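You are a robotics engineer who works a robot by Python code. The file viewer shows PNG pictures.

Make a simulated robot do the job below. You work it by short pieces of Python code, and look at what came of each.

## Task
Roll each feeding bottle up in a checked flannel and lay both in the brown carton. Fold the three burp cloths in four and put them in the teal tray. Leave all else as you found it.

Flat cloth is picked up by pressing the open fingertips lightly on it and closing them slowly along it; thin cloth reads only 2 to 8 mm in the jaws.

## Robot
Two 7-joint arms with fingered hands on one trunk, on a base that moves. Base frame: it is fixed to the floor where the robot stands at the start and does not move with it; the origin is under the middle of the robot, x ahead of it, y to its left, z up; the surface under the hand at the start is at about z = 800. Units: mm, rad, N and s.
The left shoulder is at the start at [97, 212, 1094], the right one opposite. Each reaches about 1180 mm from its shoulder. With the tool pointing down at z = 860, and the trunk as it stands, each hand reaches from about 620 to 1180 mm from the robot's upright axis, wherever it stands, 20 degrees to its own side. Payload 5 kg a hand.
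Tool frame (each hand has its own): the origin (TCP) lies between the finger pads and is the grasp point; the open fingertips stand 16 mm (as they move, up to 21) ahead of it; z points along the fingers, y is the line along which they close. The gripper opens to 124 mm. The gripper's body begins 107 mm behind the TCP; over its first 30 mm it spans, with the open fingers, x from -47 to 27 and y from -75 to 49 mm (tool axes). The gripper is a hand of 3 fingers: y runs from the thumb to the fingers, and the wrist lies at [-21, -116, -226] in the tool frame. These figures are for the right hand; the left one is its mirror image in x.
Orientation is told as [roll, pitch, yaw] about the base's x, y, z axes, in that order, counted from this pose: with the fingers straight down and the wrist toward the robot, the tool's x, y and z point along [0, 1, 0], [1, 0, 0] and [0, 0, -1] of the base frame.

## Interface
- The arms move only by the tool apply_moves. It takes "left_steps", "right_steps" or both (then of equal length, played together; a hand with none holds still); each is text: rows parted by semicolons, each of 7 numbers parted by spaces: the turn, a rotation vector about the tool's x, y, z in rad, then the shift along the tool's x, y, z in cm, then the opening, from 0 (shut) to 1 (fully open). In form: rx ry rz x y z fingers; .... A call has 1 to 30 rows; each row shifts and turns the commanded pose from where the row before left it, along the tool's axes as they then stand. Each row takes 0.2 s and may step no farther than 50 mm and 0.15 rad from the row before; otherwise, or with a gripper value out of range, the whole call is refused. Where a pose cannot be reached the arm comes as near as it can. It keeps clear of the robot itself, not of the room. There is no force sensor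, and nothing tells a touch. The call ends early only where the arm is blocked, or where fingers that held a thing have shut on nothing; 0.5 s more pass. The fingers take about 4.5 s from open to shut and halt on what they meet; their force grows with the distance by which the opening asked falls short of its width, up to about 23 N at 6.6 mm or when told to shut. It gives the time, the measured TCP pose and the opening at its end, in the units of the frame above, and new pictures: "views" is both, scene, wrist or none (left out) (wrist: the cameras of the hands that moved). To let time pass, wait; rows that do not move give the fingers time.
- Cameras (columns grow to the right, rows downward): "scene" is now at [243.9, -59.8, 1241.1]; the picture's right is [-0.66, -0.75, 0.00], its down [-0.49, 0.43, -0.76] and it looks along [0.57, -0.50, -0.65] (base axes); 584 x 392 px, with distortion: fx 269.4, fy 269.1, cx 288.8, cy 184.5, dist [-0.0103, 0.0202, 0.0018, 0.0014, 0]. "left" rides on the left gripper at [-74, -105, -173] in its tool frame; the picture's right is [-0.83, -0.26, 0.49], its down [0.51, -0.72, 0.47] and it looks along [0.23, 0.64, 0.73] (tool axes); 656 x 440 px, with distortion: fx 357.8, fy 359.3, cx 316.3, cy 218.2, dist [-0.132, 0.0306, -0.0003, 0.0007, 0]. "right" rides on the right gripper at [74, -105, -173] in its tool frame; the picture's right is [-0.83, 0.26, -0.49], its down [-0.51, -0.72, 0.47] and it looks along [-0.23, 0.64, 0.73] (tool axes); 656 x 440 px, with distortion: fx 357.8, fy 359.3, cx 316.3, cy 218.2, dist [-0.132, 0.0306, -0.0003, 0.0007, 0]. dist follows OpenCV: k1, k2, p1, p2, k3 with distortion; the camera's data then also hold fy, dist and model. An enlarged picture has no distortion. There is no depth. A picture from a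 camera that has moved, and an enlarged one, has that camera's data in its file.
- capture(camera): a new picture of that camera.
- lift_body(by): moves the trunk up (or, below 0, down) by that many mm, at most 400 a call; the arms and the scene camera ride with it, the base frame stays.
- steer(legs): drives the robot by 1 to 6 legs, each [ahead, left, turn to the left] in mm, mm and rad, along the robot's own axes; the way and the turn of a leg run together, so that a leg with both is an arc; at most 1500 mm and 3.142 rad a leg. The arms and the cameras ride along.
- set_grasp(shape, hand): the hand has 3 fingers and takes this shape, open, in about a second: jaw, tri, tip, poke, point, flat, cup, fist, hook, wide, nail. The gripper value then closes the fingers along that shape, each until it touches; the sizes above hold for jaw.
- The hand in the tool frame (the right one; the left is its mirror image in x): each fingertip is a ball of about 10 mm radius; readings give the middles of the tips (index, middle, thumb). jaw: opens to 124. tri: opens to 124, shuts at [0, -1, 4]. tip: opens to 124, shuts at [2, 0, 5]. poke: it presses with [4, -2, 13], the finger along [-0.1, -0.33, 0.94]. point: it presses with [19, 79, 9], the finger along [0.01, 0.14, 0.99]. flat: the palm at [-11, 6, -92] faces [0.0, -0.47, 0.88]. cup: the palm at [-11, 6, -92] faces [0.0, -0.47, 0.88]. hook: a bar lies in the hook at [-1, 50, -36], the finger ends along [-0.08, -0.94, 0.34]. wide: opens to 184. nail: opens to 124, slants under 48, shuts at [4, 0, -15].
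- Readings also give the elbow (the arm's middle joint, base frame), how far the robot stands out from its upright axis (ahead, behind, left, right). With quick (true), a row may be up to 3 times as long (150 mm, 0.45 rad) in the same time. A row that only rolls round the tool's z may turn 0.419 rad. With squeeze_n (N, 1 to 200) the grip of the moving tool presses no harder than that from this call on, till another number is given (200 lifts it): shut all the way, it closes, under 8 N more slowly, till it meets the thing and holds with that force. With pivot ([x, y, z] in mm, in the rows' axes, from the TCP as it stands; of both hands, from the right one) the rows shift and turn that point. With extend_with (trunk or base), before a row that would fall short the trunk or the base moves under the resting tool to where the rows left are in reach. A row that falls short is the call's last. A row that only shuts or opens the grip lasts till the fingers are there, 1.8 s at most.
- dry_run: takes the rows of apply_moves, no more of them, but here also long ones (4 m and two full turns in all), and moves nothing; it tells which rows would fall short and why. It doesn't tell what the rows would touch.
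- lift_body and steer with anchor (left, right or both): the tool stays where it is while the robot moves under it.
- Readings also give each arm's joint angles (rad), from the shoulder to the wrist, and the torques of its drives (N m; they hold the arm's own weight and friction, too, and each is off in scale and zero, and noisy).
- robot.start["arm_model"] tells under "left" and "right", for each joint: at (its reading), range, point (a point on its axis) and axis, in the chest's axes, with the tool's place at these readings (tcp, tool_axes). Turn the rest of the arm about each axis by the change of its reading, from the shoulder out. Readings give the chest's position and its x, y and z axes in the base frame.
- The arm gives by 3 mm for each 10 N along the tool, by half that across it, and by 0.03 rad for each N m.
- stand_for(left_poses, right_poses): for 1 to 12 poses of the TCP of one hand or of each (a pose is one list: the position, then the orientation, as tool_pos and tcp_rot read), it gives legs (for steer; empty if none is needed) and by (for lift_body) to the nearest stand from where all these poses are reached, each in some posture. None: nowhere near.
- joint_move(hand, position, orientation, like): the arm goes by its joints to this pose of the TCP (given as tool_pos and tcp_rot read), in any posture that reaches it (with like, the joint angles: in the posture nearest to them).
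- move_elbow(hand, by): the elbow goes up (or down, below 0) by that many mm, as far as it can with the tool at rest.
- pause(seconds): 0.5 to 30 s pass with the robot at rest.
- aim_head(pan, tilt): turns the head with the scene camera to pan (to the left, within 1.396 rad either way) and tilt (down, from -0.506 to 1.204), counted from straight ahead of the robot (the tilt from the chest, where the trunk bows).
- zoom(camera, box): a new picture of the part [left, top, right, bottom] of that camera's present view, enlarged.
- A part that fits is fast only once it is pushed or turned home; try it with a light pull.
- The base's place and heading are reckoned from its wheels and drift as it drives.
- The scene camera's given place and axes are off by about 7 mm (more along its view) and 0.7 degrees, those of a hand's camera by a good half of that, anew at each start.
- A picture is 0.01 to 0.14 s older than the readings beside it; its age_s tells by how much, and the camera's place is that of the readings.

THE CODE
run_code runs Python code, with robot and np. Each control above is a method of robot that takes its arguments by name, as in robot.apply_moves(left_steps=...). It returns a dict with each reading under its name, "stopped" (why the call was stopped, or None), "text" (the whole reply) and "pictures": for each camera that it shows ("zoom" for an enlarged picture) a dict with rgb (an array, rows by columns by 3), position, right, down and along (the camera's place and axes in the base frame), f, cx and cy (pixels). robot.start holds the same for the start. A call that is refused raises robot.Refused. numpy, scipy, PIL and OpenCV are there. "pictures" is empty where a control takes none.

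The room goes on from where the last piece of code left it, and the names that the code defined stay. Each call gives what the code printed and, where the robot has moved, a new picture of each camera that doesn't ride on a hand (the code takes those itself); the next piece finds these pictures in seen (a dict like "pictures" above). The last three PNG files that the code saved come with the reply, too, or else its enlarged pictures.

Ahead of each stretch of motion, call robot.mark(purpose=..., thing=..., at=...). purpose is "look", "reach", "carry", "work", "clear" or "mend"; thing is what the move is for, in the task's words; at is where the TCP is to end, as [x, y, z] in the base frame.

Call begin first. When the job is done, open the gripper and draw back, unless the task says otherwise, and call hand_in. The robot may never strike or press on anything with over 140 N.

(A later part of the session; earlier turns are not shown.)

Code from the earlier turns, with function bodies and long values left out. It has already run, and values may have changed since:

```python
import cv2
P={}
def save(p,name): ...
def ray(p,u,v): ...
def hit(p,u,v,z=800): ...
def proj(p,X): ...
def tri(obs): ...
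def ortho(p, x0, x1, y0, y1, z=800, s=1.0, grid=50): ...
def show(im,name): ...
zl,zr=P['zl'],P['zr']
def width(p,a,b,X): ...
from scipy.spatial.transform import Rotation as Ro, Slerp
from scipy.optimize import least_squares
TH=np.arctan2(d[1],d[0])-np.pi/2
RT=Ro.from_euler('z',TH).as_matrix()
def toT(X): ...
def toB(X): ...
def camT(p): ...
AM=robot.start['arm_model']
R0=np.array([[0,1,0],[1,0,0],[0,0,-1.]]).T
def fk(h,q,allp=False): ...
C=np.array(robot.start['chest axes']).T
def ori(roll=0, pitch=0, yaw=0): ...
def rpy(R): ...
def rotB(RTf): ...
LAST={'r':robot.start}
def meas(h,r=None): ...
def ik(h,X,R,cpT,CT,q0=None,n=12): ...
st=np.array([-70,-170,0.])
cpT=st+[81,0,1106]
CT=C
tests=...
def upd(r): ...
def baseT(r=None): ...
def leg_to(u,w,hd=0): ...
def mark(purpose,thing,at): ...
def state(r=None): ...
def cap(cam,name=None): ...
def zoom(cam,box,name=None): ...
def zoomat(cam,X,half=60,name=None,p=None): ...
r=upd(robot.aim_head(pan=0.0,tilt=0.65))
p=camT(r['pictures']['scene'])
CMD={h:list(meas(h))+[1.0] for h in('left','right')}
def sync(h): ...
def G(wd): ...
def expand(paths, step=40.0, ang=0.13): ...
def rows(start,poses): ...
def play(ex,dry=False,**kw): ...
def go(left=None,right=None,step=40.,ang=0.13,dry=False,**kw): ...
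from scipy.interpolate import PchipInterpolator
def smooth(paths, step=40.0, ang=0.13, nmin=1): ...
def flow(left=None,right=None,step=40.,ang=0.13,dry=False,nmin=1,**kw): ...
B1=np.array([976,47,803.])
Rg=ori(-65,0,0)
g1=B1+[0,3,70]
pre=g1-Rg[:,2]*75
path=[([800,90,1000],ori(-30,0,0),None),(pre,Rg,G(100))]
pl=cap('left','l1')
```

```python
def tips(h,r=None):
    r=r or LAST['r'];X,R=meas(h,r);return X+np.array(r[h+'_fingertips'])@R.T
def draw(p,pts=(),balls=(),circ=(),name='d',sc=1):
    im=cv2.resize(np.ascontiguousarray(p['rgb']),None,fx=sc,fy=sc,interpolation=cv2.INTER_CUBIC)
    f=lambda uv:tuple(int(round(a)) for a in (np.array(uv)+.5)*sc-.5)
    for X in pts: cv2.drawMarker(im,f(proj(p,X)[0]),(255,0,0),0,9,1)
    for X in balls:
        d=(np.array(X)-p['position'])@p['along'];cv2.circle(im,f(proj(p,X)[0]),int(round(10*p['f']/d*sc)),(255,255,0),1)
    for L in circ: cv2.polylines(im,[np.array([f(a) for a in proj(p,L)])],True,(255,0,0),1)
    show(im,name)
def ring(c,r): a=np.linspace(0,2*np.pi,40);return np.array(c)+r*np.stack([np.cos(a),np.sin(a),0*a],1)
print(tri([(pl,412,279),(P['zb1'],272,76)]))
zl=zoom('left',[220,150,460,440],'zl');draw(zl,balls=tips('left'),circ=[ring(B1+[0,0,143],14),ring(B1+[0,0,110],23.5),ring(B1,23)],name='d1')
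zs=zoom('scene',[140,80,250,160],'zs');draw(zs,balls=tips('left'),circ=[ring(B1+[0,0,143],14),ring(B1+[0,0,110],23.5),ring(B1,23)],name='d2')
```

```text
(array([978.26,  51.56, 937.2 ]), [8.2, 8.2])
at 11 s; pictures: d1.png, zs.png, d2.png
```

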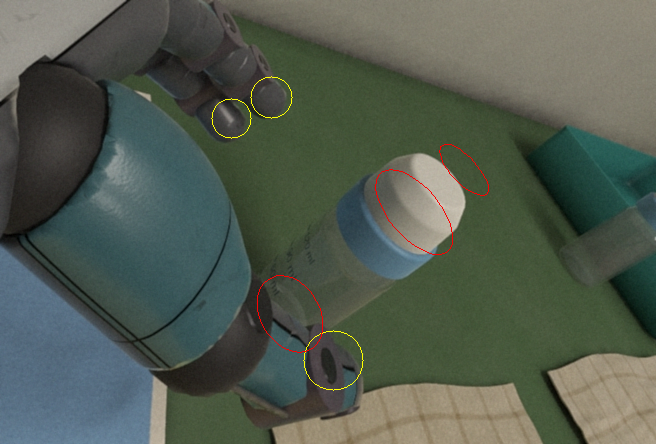

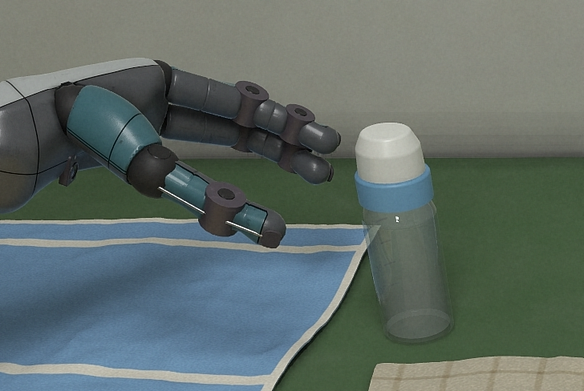

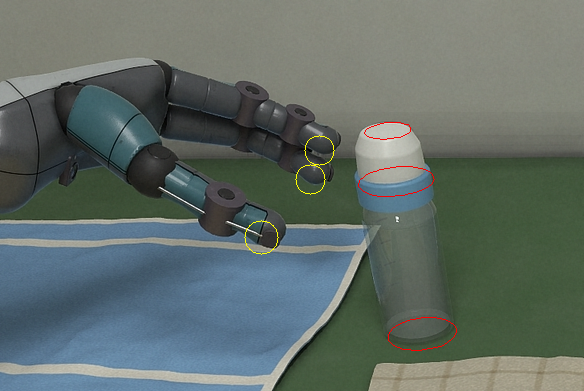

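```python
zl2=zoom('left',[290,300,656,440],'zl2')
zs2=zoom('scene',[170,90,400,245],'zs2')
zr3=cap('right','r1')
```

```text
at 11 s; pictures: zl2.png, zs2.png, r1.png
```

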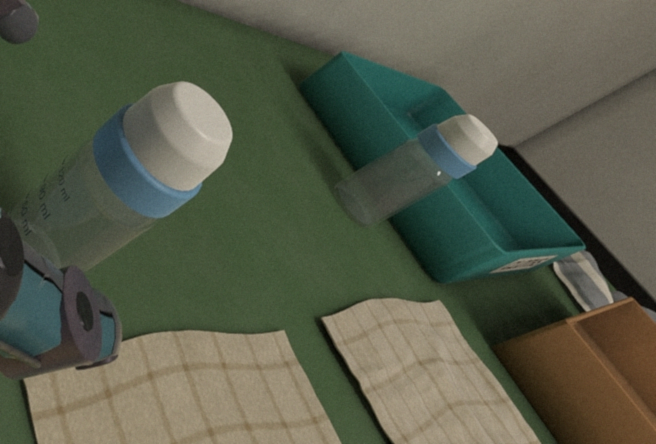

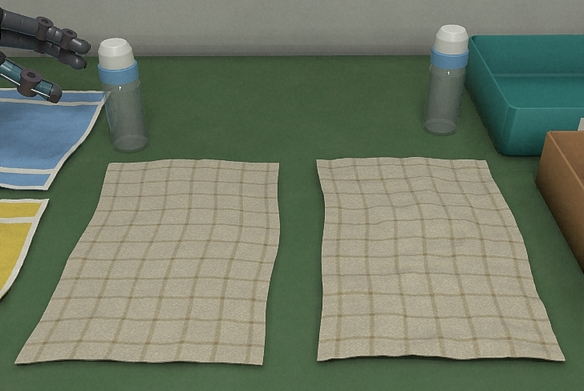

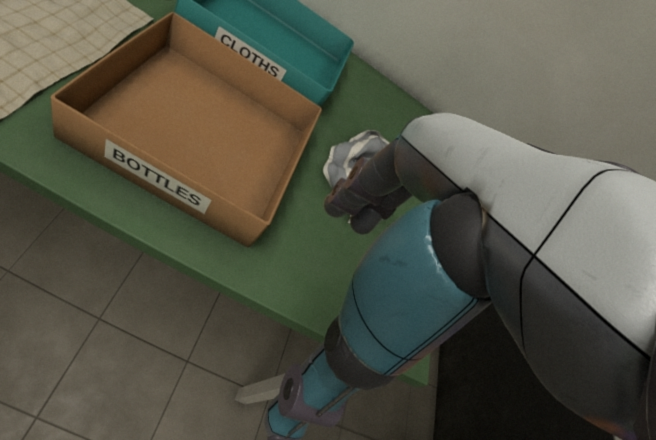

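```python
def T_(n): return camT(P[n])
OBS=[] # (picture, camera, stand, armkey, u, v, point, sigma px)
def add(p,cam,stand,arm,d,sig=1.5):
    for k,uv in d.items(): OBS.append((p,cam,stand,arm,uv,k,sig))
add(T_('z2'),'scene',0,None,{'f1FL':(95,201),'f1FR':(243.5,169),'f1NR':(331,326),'f2FL':(272,158),'f2FR':(393,133),'f2NL':(370,309),'f2NR':(524,256),'b1':(75,94),'b2':(346,38),'yFR':(58,247),'bNR':(51,239),'bFR':(54,140)})
add(T_('z6'),'scene',0,None,{'f1FL':(61,170),'f1FR':(253,87),'f1NR':(375,234),'f2FL':(286,70),'f2FR':(410,19),'f2NR':(550,110),'f2NL':(413,203),'b1':(12,47)})
add(T_('z5'),'scene',0,None,{'cNL':(385,268),'cFL':(200,177),'cFR':(377,108),'cNR':(554,168),'b2':(42,107),'f2FR':(145,233),'f2NR':(360,373)})
add(T_('zb1') if False else P['zb1'],'scene',1,None,{'b1':(272,76),'f1FL':(261,329),'bNR':(133,386)})
add(T_('left0'),'left',0,'L0',{'f1FL':(491,116),'f1NL':(593,430),'yFR':(465.5,183),'bNR':(453,171),'bFR':(423.5,39.5)},1.2)
add(camT(zr),'right',0,'R0',{'f1FL':(295,115),'f1FR':(521,335),'f2FL':(575,377),'yFR':(108,78),'bNR':(134,65),'bFR':(482,40)})
add(T_('zr2'),'right',0,'R0',{'f1FR':(59,36),'f2FL':(120,83),'f2FR':(363,320),'b2':(498,82)})
add(T_('right0'),'right',0,'R0',{'f2NR':(142,439)},1.5)
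add(P['zs2'],'scene',1,None,{'f1FL':(108,162),'f1FR':(279,163),'f1NL':(15,363),'f1NR':(263,364),'f2FL':(316.5,159.5),'f2FR':(485,160),'f2NL':(317.5,360),'f2NR':(565,360),'b1':(114,43),'b2':(452,30),'yFR':(48.5,199),'bNR':(47,190),'cFL':(547,132)})
add(P['zl2'],'left',1,'L1',{'f1FR':(284,330),'f2FL':(320,317),'f2FR':(439,300),'b1':(203,109),'b2':(482,131),'cFL':(570,319)},2)
add(P['r1'],'right',1,'R1',{'cNL':(53,95),'cFL':(172,12),'cFR':(321,108),'cNR':(270,223),'f2FR':(153,18)},1.5)
tp=tips('left')
TIPS=[(P['zs'],'scene',1,'L1',(322,139),tp[0]),(P['zs'],'scene',1,'L1',(316,169),tp[1]),(P['zs'],'scene',1,'L1',(269,232),tp[2]),(P['zl'],'left',1,'L1',(270,97),tp[0]),(P['zl'],'left',1,'L1',(227,120),tp[1])]
def corr(p,e):
    A=np.array([p['right'],p['down'],p['along']]).T;q=dict(p)
    q['position']=np.array(p['position'])+A@e[3:];A=A@Ro.from_rotvec(e[:3]).as_matrix()
    q['right'],q['down'],q['along']=A.T;return q
def bundle():
    names=sorted({o[5] for o in OBS});arms=sorted({o[3] for o in OBS if o[3]}|{o[3] for o in TIPS});stands=sorted({o[2] for o in OBS}|{o[2] for o in TIPS});stands=[s for s in stands if s!=1]
    X0=[]
    for n in names:
        ob=[(o[0],*o[4]) for o in OBS if o[5]==n];X0.append(tri(ob)[0] if len(ob)>1 else hit(*ob[0],805))
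    cams=['scene','left','right']
    def unpack(x):
        i=0;ce={c:x[6*k:6*k+6] for k,c in enumerate(cams)};i=18
        ae={a:x[i+6*k:i+6*k+6] for k,a in enumerate(arms)};i+=6*len(arms)
        se={s:x[i+3*k:i+3*k+3] for k,s in enumerate(stands)};se[1]=np.zeros(3);i+=3*len(stands)
        return ce,ae,se,x[i],dict(zip(names,x[i+1:].reshape(-1,3)))
    def f(x):
        ce,ae,se,zc,pt=unpack(x);r=[]
        def pic(p,cam,arm):
            q=corr(p,ce[cam])
            if cam!='scene':
                q['position']=q['position']+ae[arm][3:];Rr=Ro.from_rotvec(ae[arm][:3]).as_matrix()
                for k in('right','down','along'): q[k]=Rr@q[k]
            return q
        for p,cam,s,arm,uv,n,sig in OBS:
            X=Ro.from_euler('z',se[s][2]).apply(pt[n])+[*se[s][:2],0]
            r+=list((proj(pic(p,cam,arm),X)[0]-uv)/sig)
        for p,cam,s,arm,uv,X in TIPS: r+=list((proj(pic(p,cam,arm),X+ae[arm][3:])[0]-uv)/2.5)
        r+=list(ce['scene']/[.008,.008,.008,4,4,6])
        for c in('left','right'): r+=list(ce[c]/[.005,.005,.005,2.3,2.3,3.5])
        for a in arms: r+=list(ae[a]/[.004,.004,.004,2.5,2.5,2.5])
        for s in stands: r+=list(se[s]/[6,6,.01])
        for n in names:
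            if n[0] in 'fy' or n in('bNR','bFR'): r.append((pt[n][2]-zc)/1.0)
        return np.array(r)
    x0=np.r_[np.zeros(18+6*len(arms)+3*len(stands)),805,np.ravel(X0)]
    o=least_squares(f,x0,loss='soft_l1',x_scale='jac',max_nfev=30);return unpack(o.x),o
(ce,ae,se,zc,pt),o=bundle()
np.set_printoptions(precision=4);print(ce,ae,se,zc,np.sqrt(np.mean(o.fun**2)));np.set_printoptions(precision=1)
for k in pt: print(k,pt[k])
```

```text
{'scene': array([ 0.0003,  0.0004, -0.0002, -5.8781,  3.8614,  5.448 ]), 'left': array([ 0.0015, -0.0006, -0.0036,  1.3049, -0.7896,  3.1908]), 'right': array([-0.0022, -0.0022, -0.0001, -0.3566,  1.0153, -0.5835])} {'L0': array([ 0.0004, -0.0015,  0.0009,  1.9189,  0.3438,  0.0532]), 'L1': array([-0.0012,  0.0002, -0.    ,  0.0774, -0.641 ,  1.6171]), 'R0': array([ 0.0006,  0.0011,  0.0007, -1.199 , -0.1583, -0.0777]), 'R1': array([-0.0004,  0.0009, -0.0007, -0.0073, -0.3041, -0.4417])} {0: array([ 2.8688,  1.1089, -0.0054]), 1: array([0., 0., 0.])} 805.3101244120862 0.43131518815562375
b1 [977.8  53.3 939.6]
b2 [1020.2 -358.9  938.5]
bFR [1133.3  114.   805.1]
bNR [861.4 129.5 805.1]
cFL [ 881.  -453.2  871.1]
cFR [ 883.2 -739.8  869.3]
cNL [ 617.2 -457.   872.1]
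cNR [ 621.  -744.1  868.5]
f1FL [923.4  70.3 805.4]
f1FR [ 923.5 -142.5  804.1]
f1NL [588.1  76.6 805.3]
f1NR [ 586.3 -135.9  805.2]
f2FL [ 928.2 -189.4  806. ]
f2FR [ 926.7 -402.2  805.4]
f2NL [ 590.5 -183.7  805.4]
f2NR [ 589.4 -396.2  805.5]
yFR [840.8 121.5 805.5]
at 11 s; pictures: none, as the robot has not moved
```

```python
np.set_printoptions(precision=2)
CE=dict(ce)
def cap(cam,name=None):
    p=corr(camT(robot.capture(camera=cam)['pictures'][cam]),CE[cam])
    if name: save(p,name)
    return p
def zoom(cam,box,name=None):
    p=corr(camT(robot.zoom(camera=cam,box=[int(b) for b in box])['pictures']['zoom']),CE[cam])
    if name: save(p,name)
    return p
B1=np.array([978,53,803.]);g1=B1+[0,2,69]
mark('reach','feeding bottle',g1)
flow(left=[(g1-Rg[:,2]*25,Rg,G(80)),(g1,Rg,G(66))],step=18)
go(left=[(None,None,0)],squeeze_n=8)
print(LAST['r']['left_fingertips'],tips('left'))
zoom('scene',[150,80,270,160],'zs');
```

```text
left at [978.5  56.4 871.5] [-64.7   0.   -0. ] err [ 0.5  1.4 -0.5] grip 70.2
left at [978.6  57.  871.4] [-64.7  -0.1  -0. ] err [ 0.6  2.  -0.6] grip 44.7
[[-7.2, 31.9, 5.1], [15.9, 32.0, 5.2], [-0.6, -35.1, 3.6]] [[1010.5    49.34  875.79]
 [1010.65   59.13  854.87]
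 [ 943.51   53.55  870.33]]
at 15 s; pictures: scene, zs.png
```

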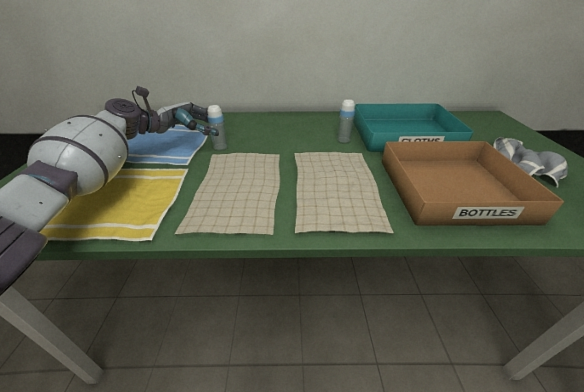

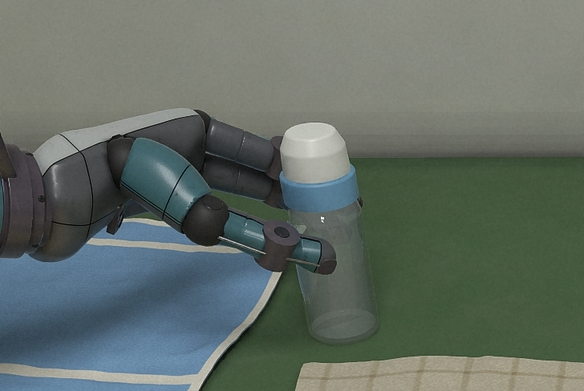

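```python
Rl=ori(25,0,0);t1=np.array([718,-37,833.])
path=[(g1+[-15,0,45],ori(-55,0,0),None),([820,-5,925],ori(-10,0,0),None),(t1+[0,0,25],Rl,None)]
flow(left=path,dry=True)
mark('carry','feeding bottle',t1)
flow(left=path);state()
zs=zoom('scene',[150,130,330,250],'zs');cap('left','l1')
def hring(c,r): a=np.linspace(0,2*np.pi,40);return np.array(c)+r*np.stack([np.cos(a),0*a,np.sin(a)],1)
X,_=meas('left');c=X+[-1.5,0,-4]
draw(zs,balls=tips('left'),circ=[hring(c+[0,68,0],23),hring(c+[0,-68,0],14)],name='d1')
```

```text
13 rows: every row is in reach
left fingertips at the last pose, as now bent (base frame): [[706.0, -254.0, 850.0], [713.0, -234.0, 860.0], [645.0, -229.0, 854.0]]
left at [718.6 -34.8 857.8] [24.8 -0.1  0. ] err [ 0.6  2.2 -0.2] grip 44.7
left [718.6 -34.8 857.8] [24.8 -0.1  0. ] grip 44.7 jaw q [ 2.21  0.64 -1.63  1.87  0.81 -1.65  1.08] elbow [ 422.  293. 1096.]
right [ 467.2 -760.4 1047.2] [ 0.1 -0.3 -0.3] grip 123.8 jaw q [ 0.85  2.48 -0.6   2.02 -0.55  0.45  2.82] elbow [ -43. -692. 1457.]
t 18.0 base (array([ -87.16, -174.  ]), np.float64(-0.007402838989451654)) chest [  -2. -173. 1105.]
at 18 s; pictures: scene, zs.png, l1.png, d1.png
```

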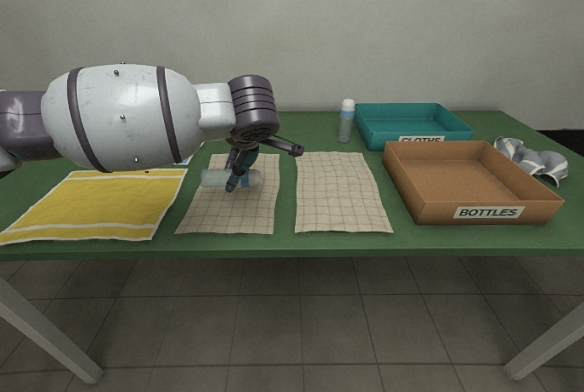

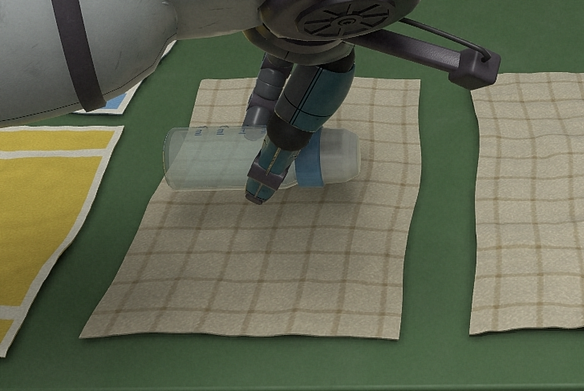

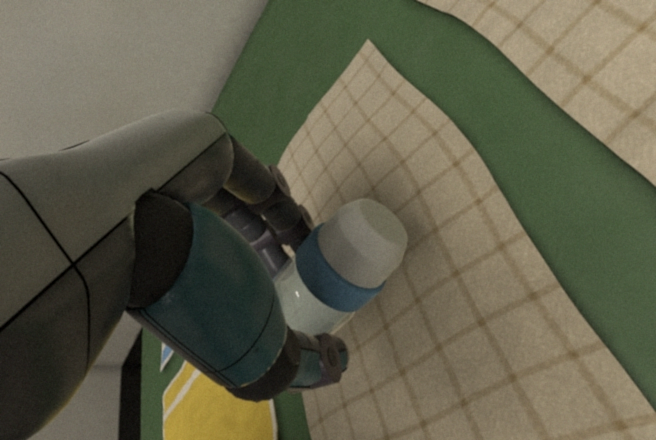

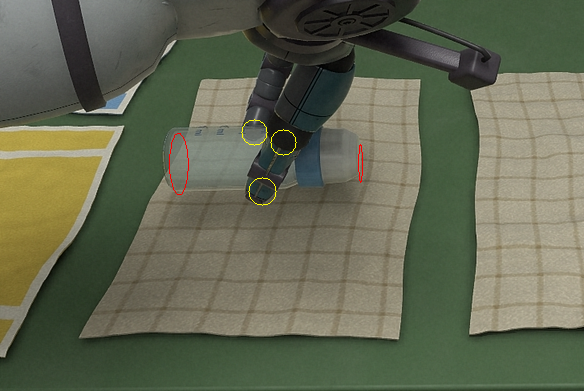

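```python
t1=np.array([718,-41,832.])
go(left=[(t1+[0,0,5],None,None),(t1,None,None,2)],step=15)
print(LAST['r']['left_fingertips'],LAST['r']['left_joint torques'])
mark('clear','feeding bottle',t1+[0,0,50])
go(left=[(None,None,G(62))])
mark('reach','checked flannel',[615,45,860])
flow(left=[(t1+[0,-8,50],ori(18,0,0),G(66)),([650,20,895],ori(5,0,-12),G(60)),([620,45,860],ori(0,0,-18),G(50))],step=30);state()
zs=zoom('scene',[150,130,330,250],'zs');cap('left','l1');
```

```text
left at [718.6 -39.9 831.2] [25.2  0.1  0. ] err [ 0.6  1.1 -0.8] grip 45.2
[[-7.2, 31.9, 5.1], [15.9, 32.0, 5.2], [-0.7, -34.7, 3.5]] [43.39, 0.69, 18.57, 1.36, -1.61, -0.19, 0.0]
left at [718.6 -38.9 831.3] [25.2  0.   0. ] err [ 0.6  2.1 -0.7] grip 61.2
left at [620.6  46.  859.8] [  0.    0.  -17.9] err [ 0.6  1.  -0.2] grip 49.0
left [620.6  46.  859.8] [  0.    0.  -17.9] grip 49.0 jaw q [ 2.07  1.13 -1.45  2.14  1.09 -1.12  0.79] elbow [ 250.  456. 1072.]
right [ 467.3 -760.7 1047.1] [ 0.1 -0.3 -0.3] grip 123.8 jaw q [ 0.85  2.48 -0.6   2.02 -0.56  0.44  2.82] elbow [ -42. -693. 1459.]
t 22.4 base (array([ -87.16, -174.  ]), np.float64(-0.007402838989451654)) chest [  -2. -173. 1107.]
at 22 s; pictures: scene, zs.png, l1.png
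```

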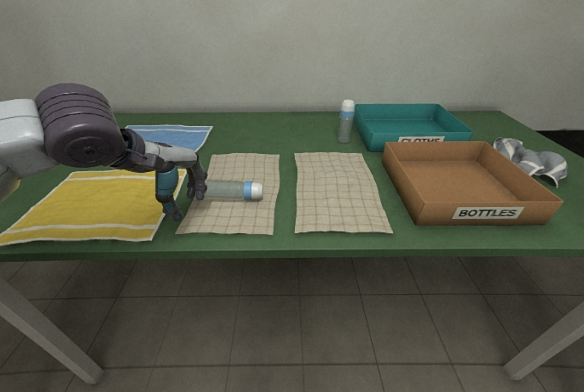

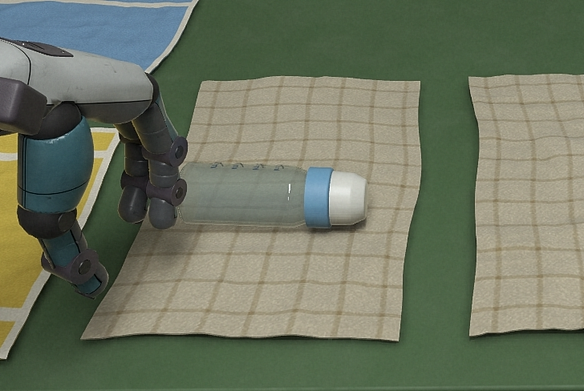

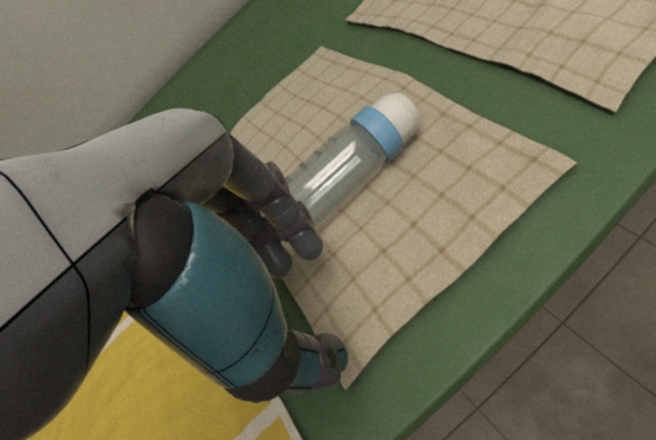

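```python
mark('reach','checked flannel',[620,-112,860])
tgt=[590,-270,985];Rt=ori(0,0,10)
try:
    r=upd(robot.joint_move(hand='right',position=[float(v) for v in toB(tgt)],orientation=[float(v) for v in rotB(Rt)],like=[2.15,1.1,-1.35,2.15,1.1,-1.3,0.95]))
    state();CMD['right'][0]=np.array(tgt,float);CMD['right'][1]=Rt
except robot.Refused as e: print(e)
```

```text
left [620.2  46.8 859.8] [  0.    0.  -17.8] grip 50.2 jaw q [ 2.08  1.13 -1.45  2.14  1.09 -1.12  0.79] elbow [ 250.  456. 1071.]
right [ 590.7 -269.7  984.7] [0.  0.1 9.9] grip 123.8 jaw q [ 2.18  0.84 -1.27  2.19  1.14 -1.54  1.12] elbow [ 355. -721. 1101.]
t 29.1 base (array([ -87.06, -173.97]), np.float64(-0.007402838989451654)) chest [  -2. -172. 1106.]
at 29 s; pictures: scene
```

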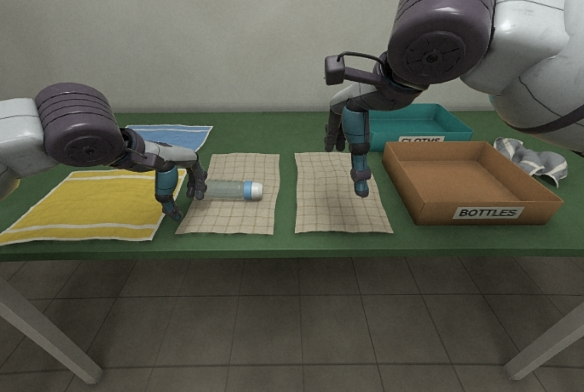

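```python
zs=zoom('scene',[150,130,330,250],'zs')
print(hit(zs,80,338,805.3),hit(zs,399,341,805.3),hit(zs,245,336,805.3),hit(zs,365,197,829),hit(zs,318,197,829))
RL=ori(0,-1.3,-13);RR=ori(0,-1.3,13)
pL=[([622,48,850],None,None),([624,50,832],RL,G(44))]
pR=[([615,-150,880],ori(0,0,13),G(60)),([623,-113,832],RR,G(44))]
flow(left=pL,right=pR,dry=True,step=22)
flow(left=pL,right=pR,step=22,nmin=12);state()
print(tips('left'),tips('right'))
zs=zoom('scene',[150,160,330,280],'zs');draw(zs,balls=list(tips('left'))+list(tips('right')),name='d1');cap('left','l1');cap('right','r1');
```

```text
[588.19  77.25 805.3 ] [ 584.5  -135.53  805.3 ] [589.44 -32.41 805.3 ] [ 708.94 -105.24  829.  ] [709.11 -69.44 829.  ]
11 rows: every row is in reach
left fingertips at the last pose, as now bent (base frame): [[639.0, -155.0, 827.0], [651.0, -134.0, 827.0], [581.0, -112.0, 828.0]]
right fingertips at the last pose, as now bent (base frame): [[636.0, -283.0, 829.0], [635.0, -308.0, 828.0], [492.0, -283.0, 828.0]]
left at [624.1  51.7 831.3] [  0.   -1.5 -12.8] err [ 0.1  1.7 -0.7] grip 43.2
right at [ 623.1 -112.9  832.1] [ 0.1 -1.1 13. ] err [0.1 0.1 0.1] grip 44.4
left [624.1  51.7 831.3] [  0.   -1.5 -12.8] grip 43.2 jaw q [ 2.04  1.14 -1.49  2.15  0.96 -1.11  0.92] elbow [ 248.  457. 1062.]
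right [ 623.1 -112.9  832.1] [ 0.1 -1.1 13. ] grip 44.4 jaw q [ 2.02  0.53 -1.46  2.03  0.81 -1.45  1.27] elbow [ 437. -597. 1022.]
t 31.9 base (array([ -87.09, -173.88]), np.float64(-0.007402838989451654)) chest [  -2. -172. 1106.]
[[652.72  37.39 828.01]
 [659.25  60.63 827.44]
 [593.36  59.19 827.68]] [[ 652.41  -98.35  828.41]
 [ 657.73 -120.31  827.09]
 [ 589.99 -119.58  827.96]]
at 32 s; pictures: scene, d1.png, l1.png, r1.png
```

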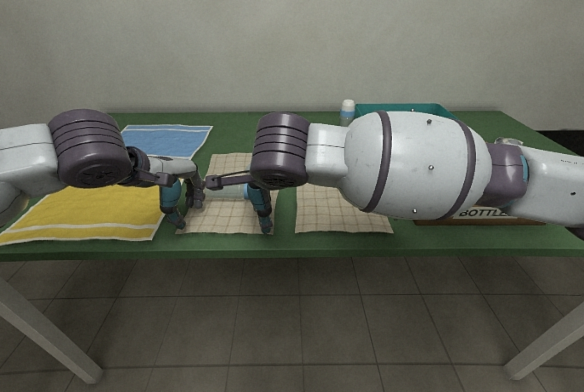

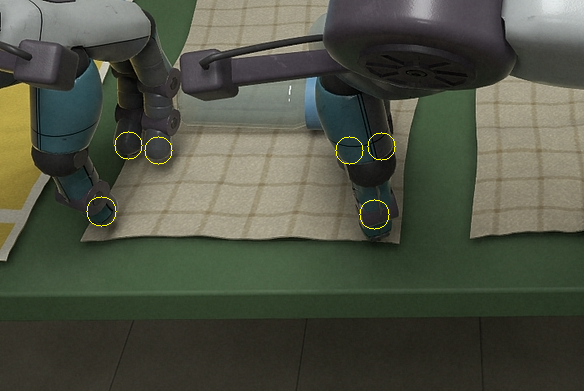

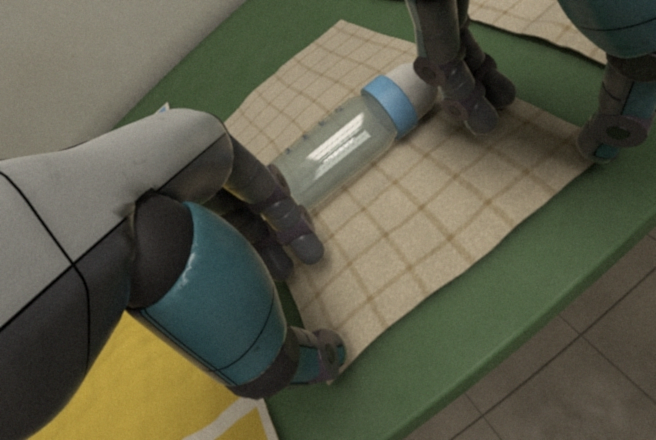

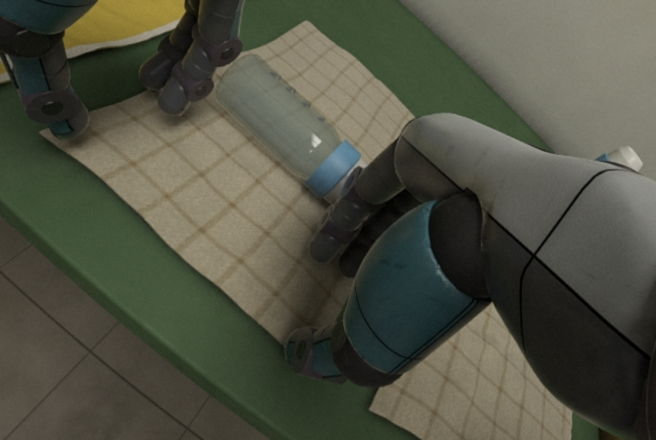

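```python
bl=list(tips('left'))+list(tips('right'))
a=zoom('left',[420,40,656,200],'za');draw(a,balls=bl,name='d1')
b=zoom('right',[20,20,256,180],'zb');draw(b,balls=bl,name='d2')
c=zoom('scene',[160,190,290,250],'zc');draw(c,balls=bl,name='d3')
```

```text
at 32 s; pictures: d2.png, zc.png, d3.png
```

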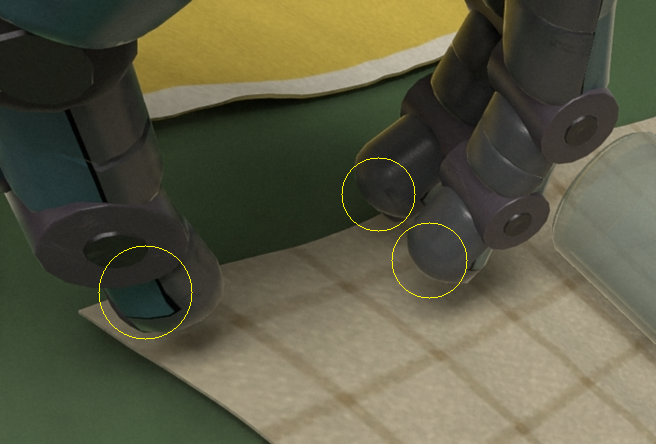

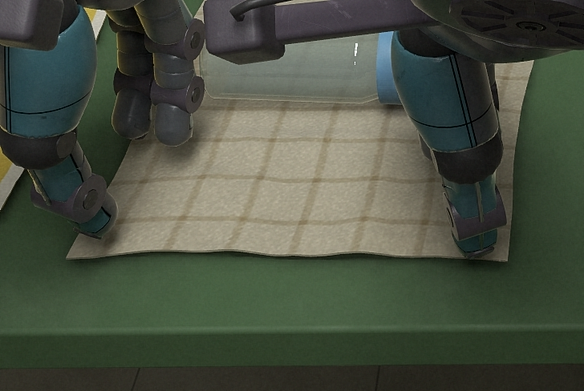

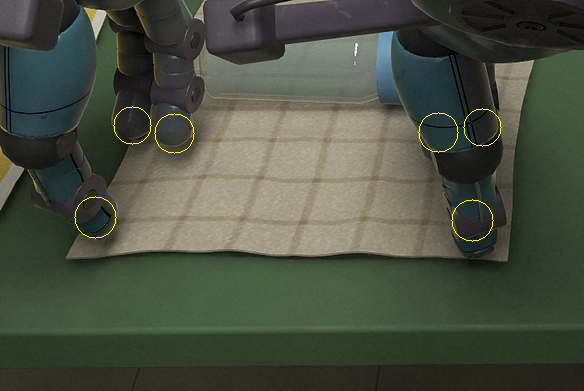

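View /workdir/runs/start0/d1.png

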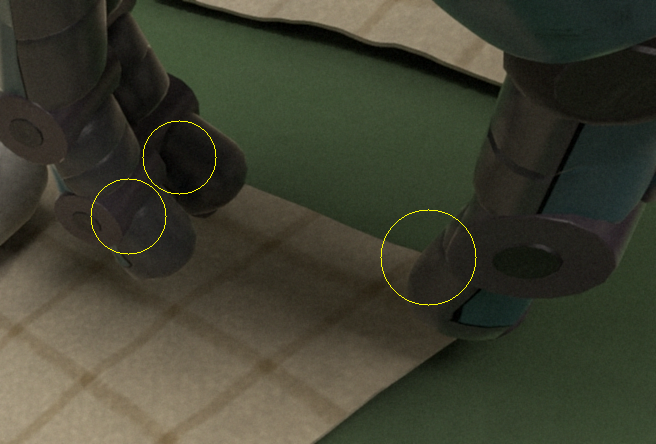

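```python
def fit_hands(tipobs,ptobs=(),verbose=True):
    # tipobs: (pic, cam, hand, tip index, uv); ptobs: (pic, cam, name, uv). Gives true minus told for each hand.
    T={h:tips(h) for h in('left','right')};names=sorted({o[2] for o in ptobs})
    X0=[hit(*[(o[0],*o[3]) for o in ptobs if o[2]==n][0],805.3) for n in names]
    def f(x):
        e={'left':x[:3],'right':x[3:6],'scene':x[6:9]};pt=dict(zip(names,x[9:].reshape(-1,3)));r=[]
        for p,c,h,i,uv in tipobs:
            X=T[h][i]+e[h]-e[c];s=np.linalg.norm(X-p['position'])/p['f'];r+=list((proj(p,X)[0]-uv)*s/1.0)
        for p,c,n,uv in ptobs:
            X=pt[n]-e[c];s=np.linalg.norm(X-p['position'])/p['f'];r+=list((proj(p,X)[0]-uv)*s/.8)
        r+=list(x[:6]/4)+list(x[6:9]/1.5)+[(pt[n][2]-805.3)/1.5 for n in names];return np.array(r)
    o=least_squares(f,np.r_[np.zeros(9),np.ravel(X0)]);print('left',o.x[:3],'right',o.x[3:6],'scene',o.x[6:9],dict(zip(names,o.x[9:].reshape(-1,3))),'rms',np.sqrt(np.mean(o.fun**2)));return o.x
a,b,c=P['za'],P['zb'],P['zc']
fit_hands([(a,'left','right',0,(158,241)),(a,'left','right',1,(211,176)),(a,'left','right',2,(457,287)),(b,'right','left',0,(443,245)),(b,'right','left',1,(392,180)),(b,'right','left',2,(175,278)),
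 (c,'scene','left',0,(173,127)),(c,'scene','left',1,(131,120)),(c,'scene','left',2,(98,218)),(c,'scene','right',2,(476,236))],
 [(b,'right','NL',(79,311)),(c,'scene','NL',(66,258)),(P['l1'],'left','NL',(331,384)),(c,'scene','NR',(508,260)),(P['l1'],'left','FR',(343,19)),(P['r1'],'right','FL',(306,20)),(P['r1'],'right','2NL',(369,411)),(P['zs'],'scene','2NL',(470,236))]);
```

```text
left [ 2.64  0.25 -1.41] right [-4.23  0.09 -4.47] scene [ 0.22 -0.05 -1.88] {'2NL': array([ 585.29, -182.81,  807.56]), 'FL': array([919.58,  68.99, 805.3 ]), 'FR': array([ 913.66, -142.22,  805.3 ]), 'NL': array([584.96,  73.98, 805.74]), 'NR': array([ 584.17, -136.17,  805.3 ])} rms 1.2708389724611746
at 32 s; pictures: none, as the robot has not moved
```

```python
def tq(h,n=1):
    return np.mean([robot.capture(camera='scene').get(h+'_joint torques',LAST['r'][h+'_joint torques']) for i in range(n)],0)
def rep():
    for h in('left','right'): print(h,np.array(LAST['r'][h+'_joint torques']),LAST['r'][h+'_fingertips'])
rep()
mark('reach','checked flannel',[622,50,819])
go(left=[([622,49,823],None,None),([622,49,820],None,None)],right=[([629,-113,826],None,None),([629,-113,822.5],None,None)]);rep()
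print(robot.capture(camera='scene').keys())
a=zoom('left',[420,40,656,200],'za');b=zoom('right',[20,20,256,180],'zb');c=zoom('scene',[160,190,290,250],'zc')
```

```text
left [30.38  3.01 18.22  2.24 -0.88  0.85 -0.07] [[-7.6, 31.0, 4.1], [16.5, 32.2, 4.7], [0.5, -31.7, 2.8]]
right [44.17  0.2  12.6   2.35 -1.74  0.69  0.29] [[7.6, 31.8, 4.3], [-15.0, 32.0, 5.6], [1.0, -33.8, 3.5]]
left at [622.6  51.4 819.2] [  0.1  -1.5 -12.9] err [ 0.6  2.4 -0.8] grip 43.5
right at [ 629.2 -112.5  822.6] [ 0.2 -1.1 13. ] err [0.2 0.5 0.1] grip 42.6
left [29.68  4.05 18.54  2.45 -0.86  0.9  -0.01] [[-7.6, 31.0, 4.1], [16.5, 32.2, 4.7], [0.5, -31.7, 2.8]]
right [45.32 -0.39 12.73  3.   -1.76  0.56  0.22] [[7.7, 31.8, 4.8], [-14.9, 30.4, 5.0], [0.0, -32.8, 4.4]]
dict_keys(['stopped', 'text', 'taken', 'pictures'])
at 33 s; pictures: scene, za.png, zb.png, zc.png
```

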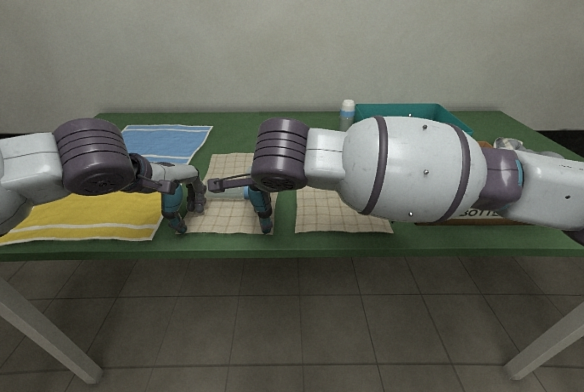

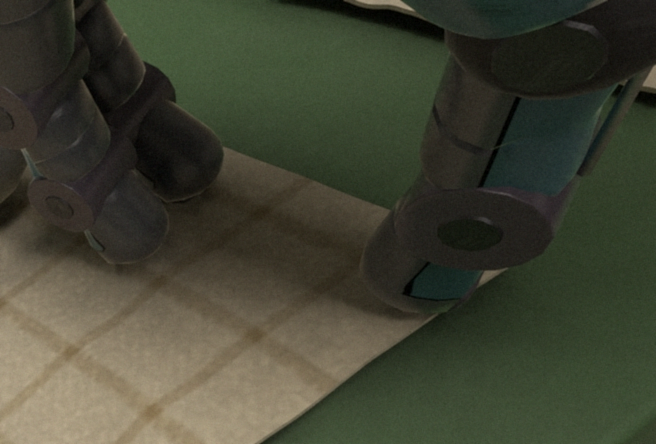

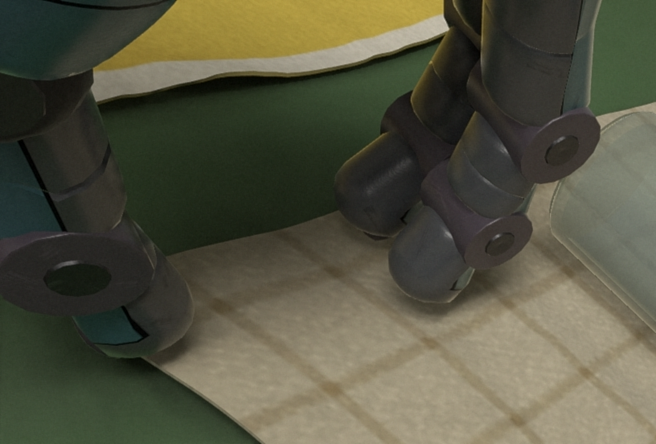

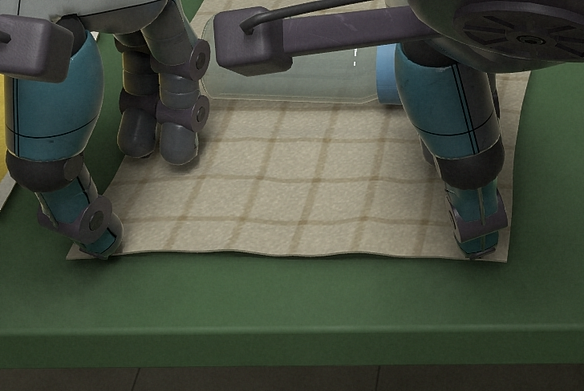

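```python
def Jac(h,r=None):
    r=r or LAST['r'];q=np.array(r[h+'_joint angles']);CT=RT.T@np.array(r['chest axes']).T
    x0,_=fk(h,q);return CT@np.array([(fk(h,q+1e-5*np.eye(7)[i])[0]-x0)/1e-5 for i in range(7)]).T/1000
SIG=np.array([.5,.5,.3,.3,.08,.08,.08])
def force(h,ref):
    d=np.array(LAST['r'][h+'_joint torques'])-np.array(ref[h+'_joint torques']);J=Jac(h)
    F=np.linalg.lstsq(J.T/SIG[:,None],-d/SIG,rcond=None)[0];Fz=np.linalg.lstsq(J.T[:,2:]/SIG[:,None],-d/SIG,rcond=None)[0][0]
    return F.round(1),round(Fz,1)
ref=LAST['r']
go(left=[([622,48,817.5],None,None)],right=[([629,-113,820],None,None)]);rep()
print(force('left',ref),force('right',ref));print(Jac('left')[2],Jac('right')[2])
a=zoom('left',[420,40,656,200],'za');b=zoom('right',[20,20,256,180],'zb')
```

```text
left at [622.4  49.8 817. ] [  0.1  -1.5 -12.9] err [ 0.4  1.8 -0.5] grip 43.5
right at [ 628.9 -112.6  821.7] [ 0.2 -1.  13. ] err [-0.1  0.4  1.7] grip 42.6
left [29.    3.55 18.37  2.38 -0.89  0.82 -0.12] [[-7.6, 31.0, 4.1], [16.5, 32.2, 4.7], [0.5, -31.7, 2.8]]
right [42.26 -0.1  11.88  1.94 -1.24  0.34  0.17] [[7.7, 31.8, 4.8], [-14.9, 30.4, 5.0], [0.5, -31.5, 3.8]]
(array([-0.3, -0.1,  0.7]), np.float64(0.5)) (array([0.2, 0.2, 3.2]), np.float64(3.4))
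[ 0.61  0.    0.54  0.06 -0.07  0.09  0.01] [ 0.61 -0.05  0.54  0.09 -0.11  0.05  0.01]
at 33 s; pictures: scene, za.png, zb.png
```

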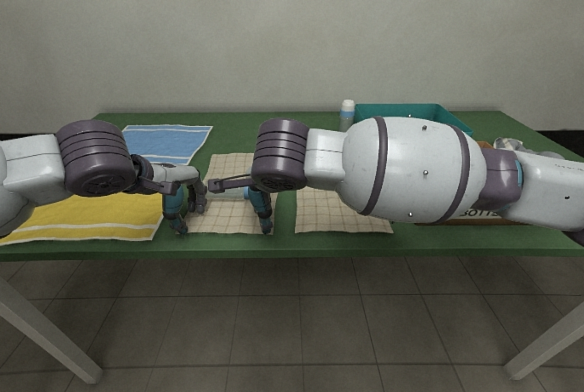

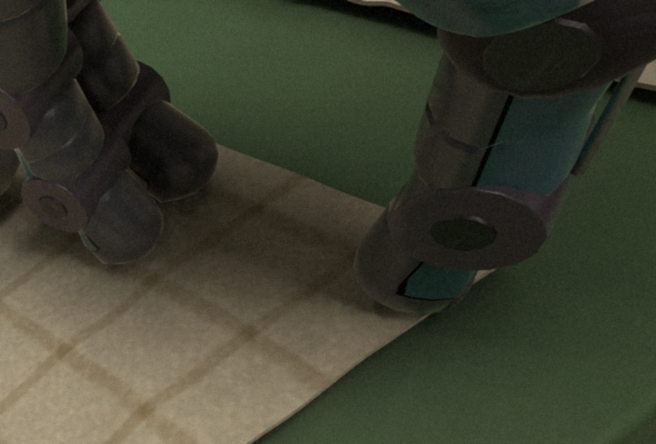

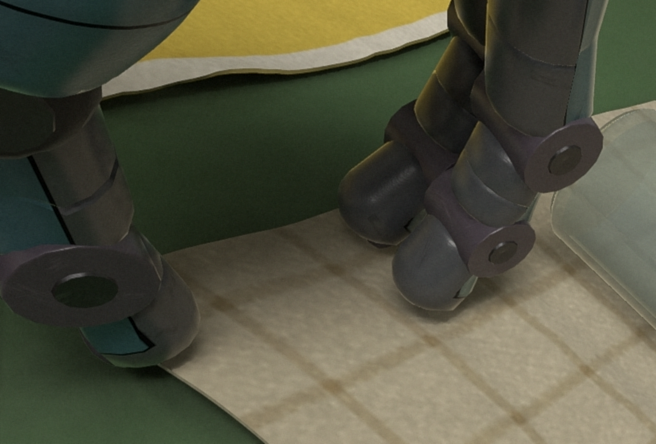

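```python
go(left=[([624,48,814.5],None,None)]);rep()
print(force('left',ref),force('right',ref))
b=zoom('right',[20,20,256,180],'zb')
```

```text
left at [624.2  49.7 814.8] [  0.1  -1.4 -12.9] err [0.2 1.7 0.3] grip 43.8
left [29.48  3.44 17.48  2.31 -0.79  0.66 -0.05] [[-7.6, 31.0, 4.1], [16.5, 32.2, 4.7], [-1.3, -32.5, 3.5]]
right [41.59  0.12 11.89  3.62 -1.27  0.62  0.29] [[7.7, 31.8, 4.8], [-14.9, 30.4, 5.0], [0.0, -33.2, 3.4]]
(array([ 0. , -0.3,  1.5]), np.float64(1.6)) (array([ 1. , -0.7,  2.6]), np.float64(3.0))
at 34 s; pictures: scene, zb.png
```

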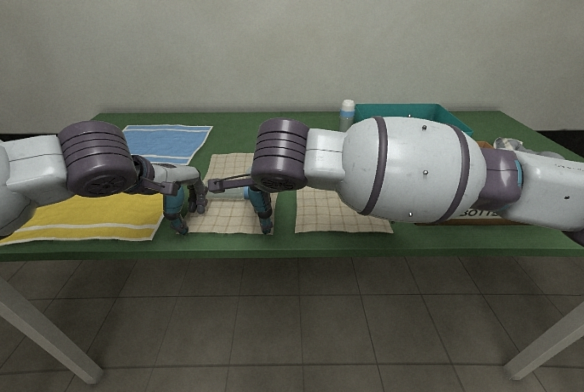

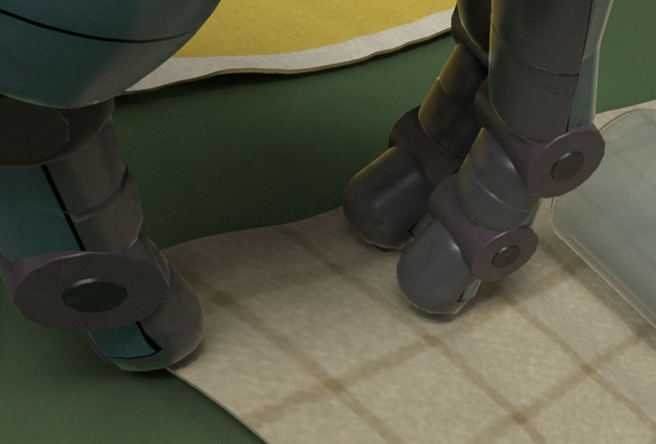

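```python
mark('work','checked flannel',[640,48,814])
go(left=[([624,48,813.7],None,None),([640,47,813.7],None,0,10),(None,None,0)],right=[(None,None,None),([645,-112,820],None,0,10),(None,None,0)],squeeze_n=200);rep()
print(force('left',ref),force('right',ref))
cap('left','l1');cap('right','r1');c=zoom('scene',[150,160,300,260],'zc')
```

```text
left at [640.7  49.4 814. ] [  0.1  -1.4 -12.9] err [0.7 2.4 0.3] grip 4.3
right at [ 645.2 -111.5  821.8] [ 0.2 -1.1 13. ] err [0.2 0.5 1.8] grip 0.0
left [30.93  4.36 18.28  3.28 -0.8   0.85 -0.18] [[-9.6, 10.8, 5.2], [15.1, 6.8, 2.5], [-1.9, -7.2, 1.3]]
right [42.81  0.28 12.14  2.16 -1.47  0.49  0.2 ] [[9.7, 10.1, 5.3], [-15.5, 8.3, 5.3], [0.1, -6.7, 4.1]]
(array([ 1.3, -0.4, -1.2]), np.float64(-0.1)) (array([-0.4, -0.2,  2.6]), np.float64(2.2))
at 37 s; pictures: scene, l1.png, r1.png, zc.png
```

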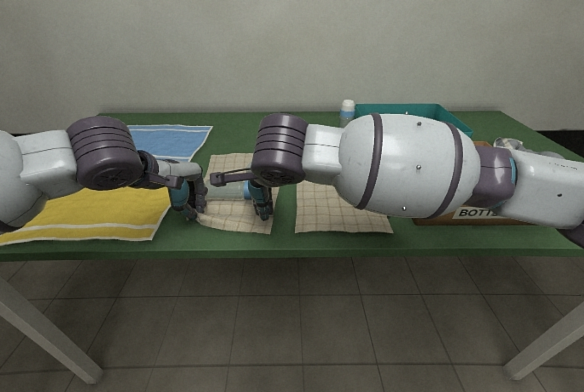

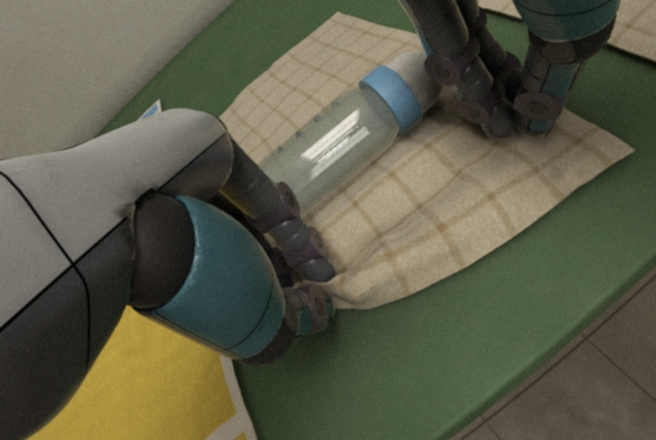

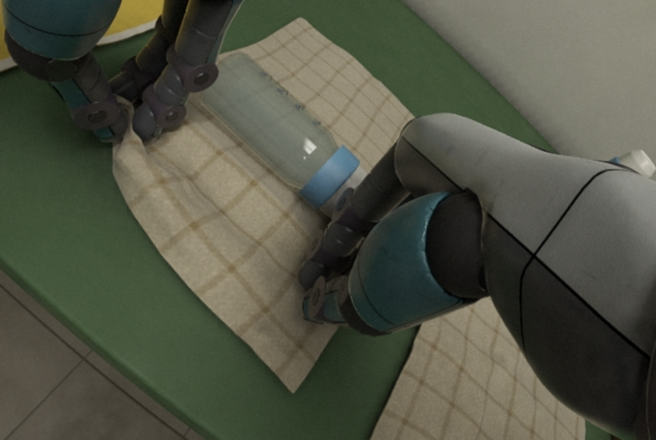

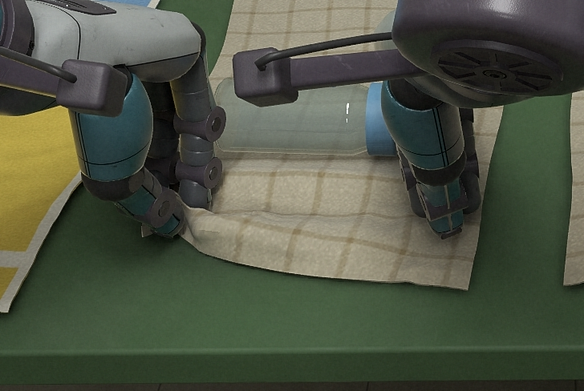

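```python
a=zoom('left',[450,60,590,160],'za');b=zoom('right',[60,60,200,170],'zb');c=zoom('right',[260,220,400,350],'zc')
```

```text
at 37 s; pictures: za.png, zb.png, zc.png
```

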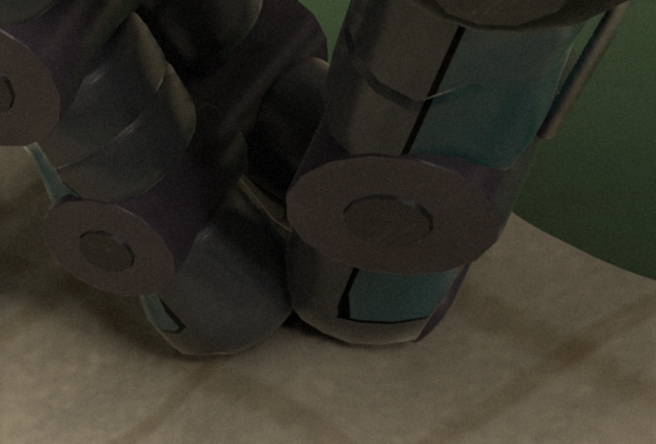

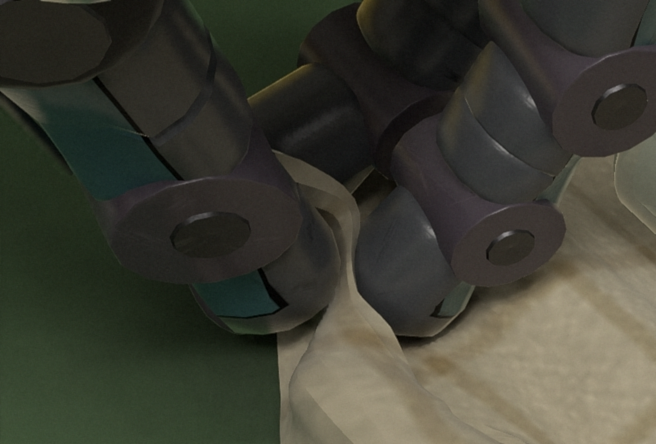

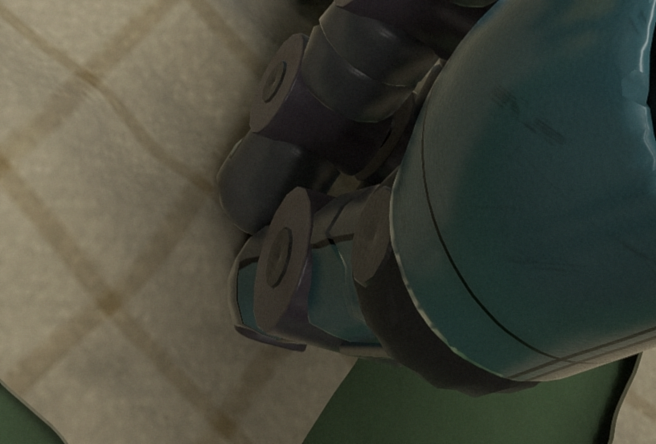

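```python
mark('mend','checked flannel',[629,-113,819])
RR=ori(0,-3.5,13)
go(right=[([645,-112,828],None,0),([628,-113,828],RR,G(44),8),([628,-113,823],None,None),([628,-113,818.8],None,None)]);rep()
print(force('right',ref))
go(right=[([633,-113,818.8],None,G(30),3)]);rep();print(force('right',ref))
a=zoom('left',[430,40,656,200],'za');c=zoom('scene',[150,160,300,260],'zc')
```

```text
right at [ 628.3 -113.1  822.4] [ 0.  -3.5 13. ] err [ 0.3 -0.1  3.6] grip 42.9
left [30.91  4.18 18.51  2.36 -0.66  0.73 -0.12] [[-7.2, 10.2, 4.8], [15.8, 6.3, 1.9], [-1.4, -8.1, 1.9]]
right [39.51 -0.23 11.05  2.81 -0.29  0.17  0.02] [[8.3, 30.5, 4.7], [-16.3, 32.3, 4.5], [-0.1, -30.4, 3.1]]
(array([3.3, 0.7, 4.8]), np.float64(7.4))
right at [ 633.1 -113.1  819.3] [ 0.  -3.5 13. ] err [ 0.1 -0.1  0.5] grip 26.1
left [30.67  4.19 18.17  1.88 -0.81  0.81 -0.1 ] [[-7.2, 10.2, 4.8], [15.8, 6.3, 1.9], [-1.4, -8.1, 1.9]]
right [44.86  1.03 11.9   2.67 -1.82  0.83  0.37] [[8.3, 10.4, 1.1], [-16.4, 18.6, 1.4], [2.5, -5.3, -2.1]]
(array([-1.5, -1.2,  1.9]), np.float64(0.4))
at 41 s; pictures: scene, za.png, zc.png
```

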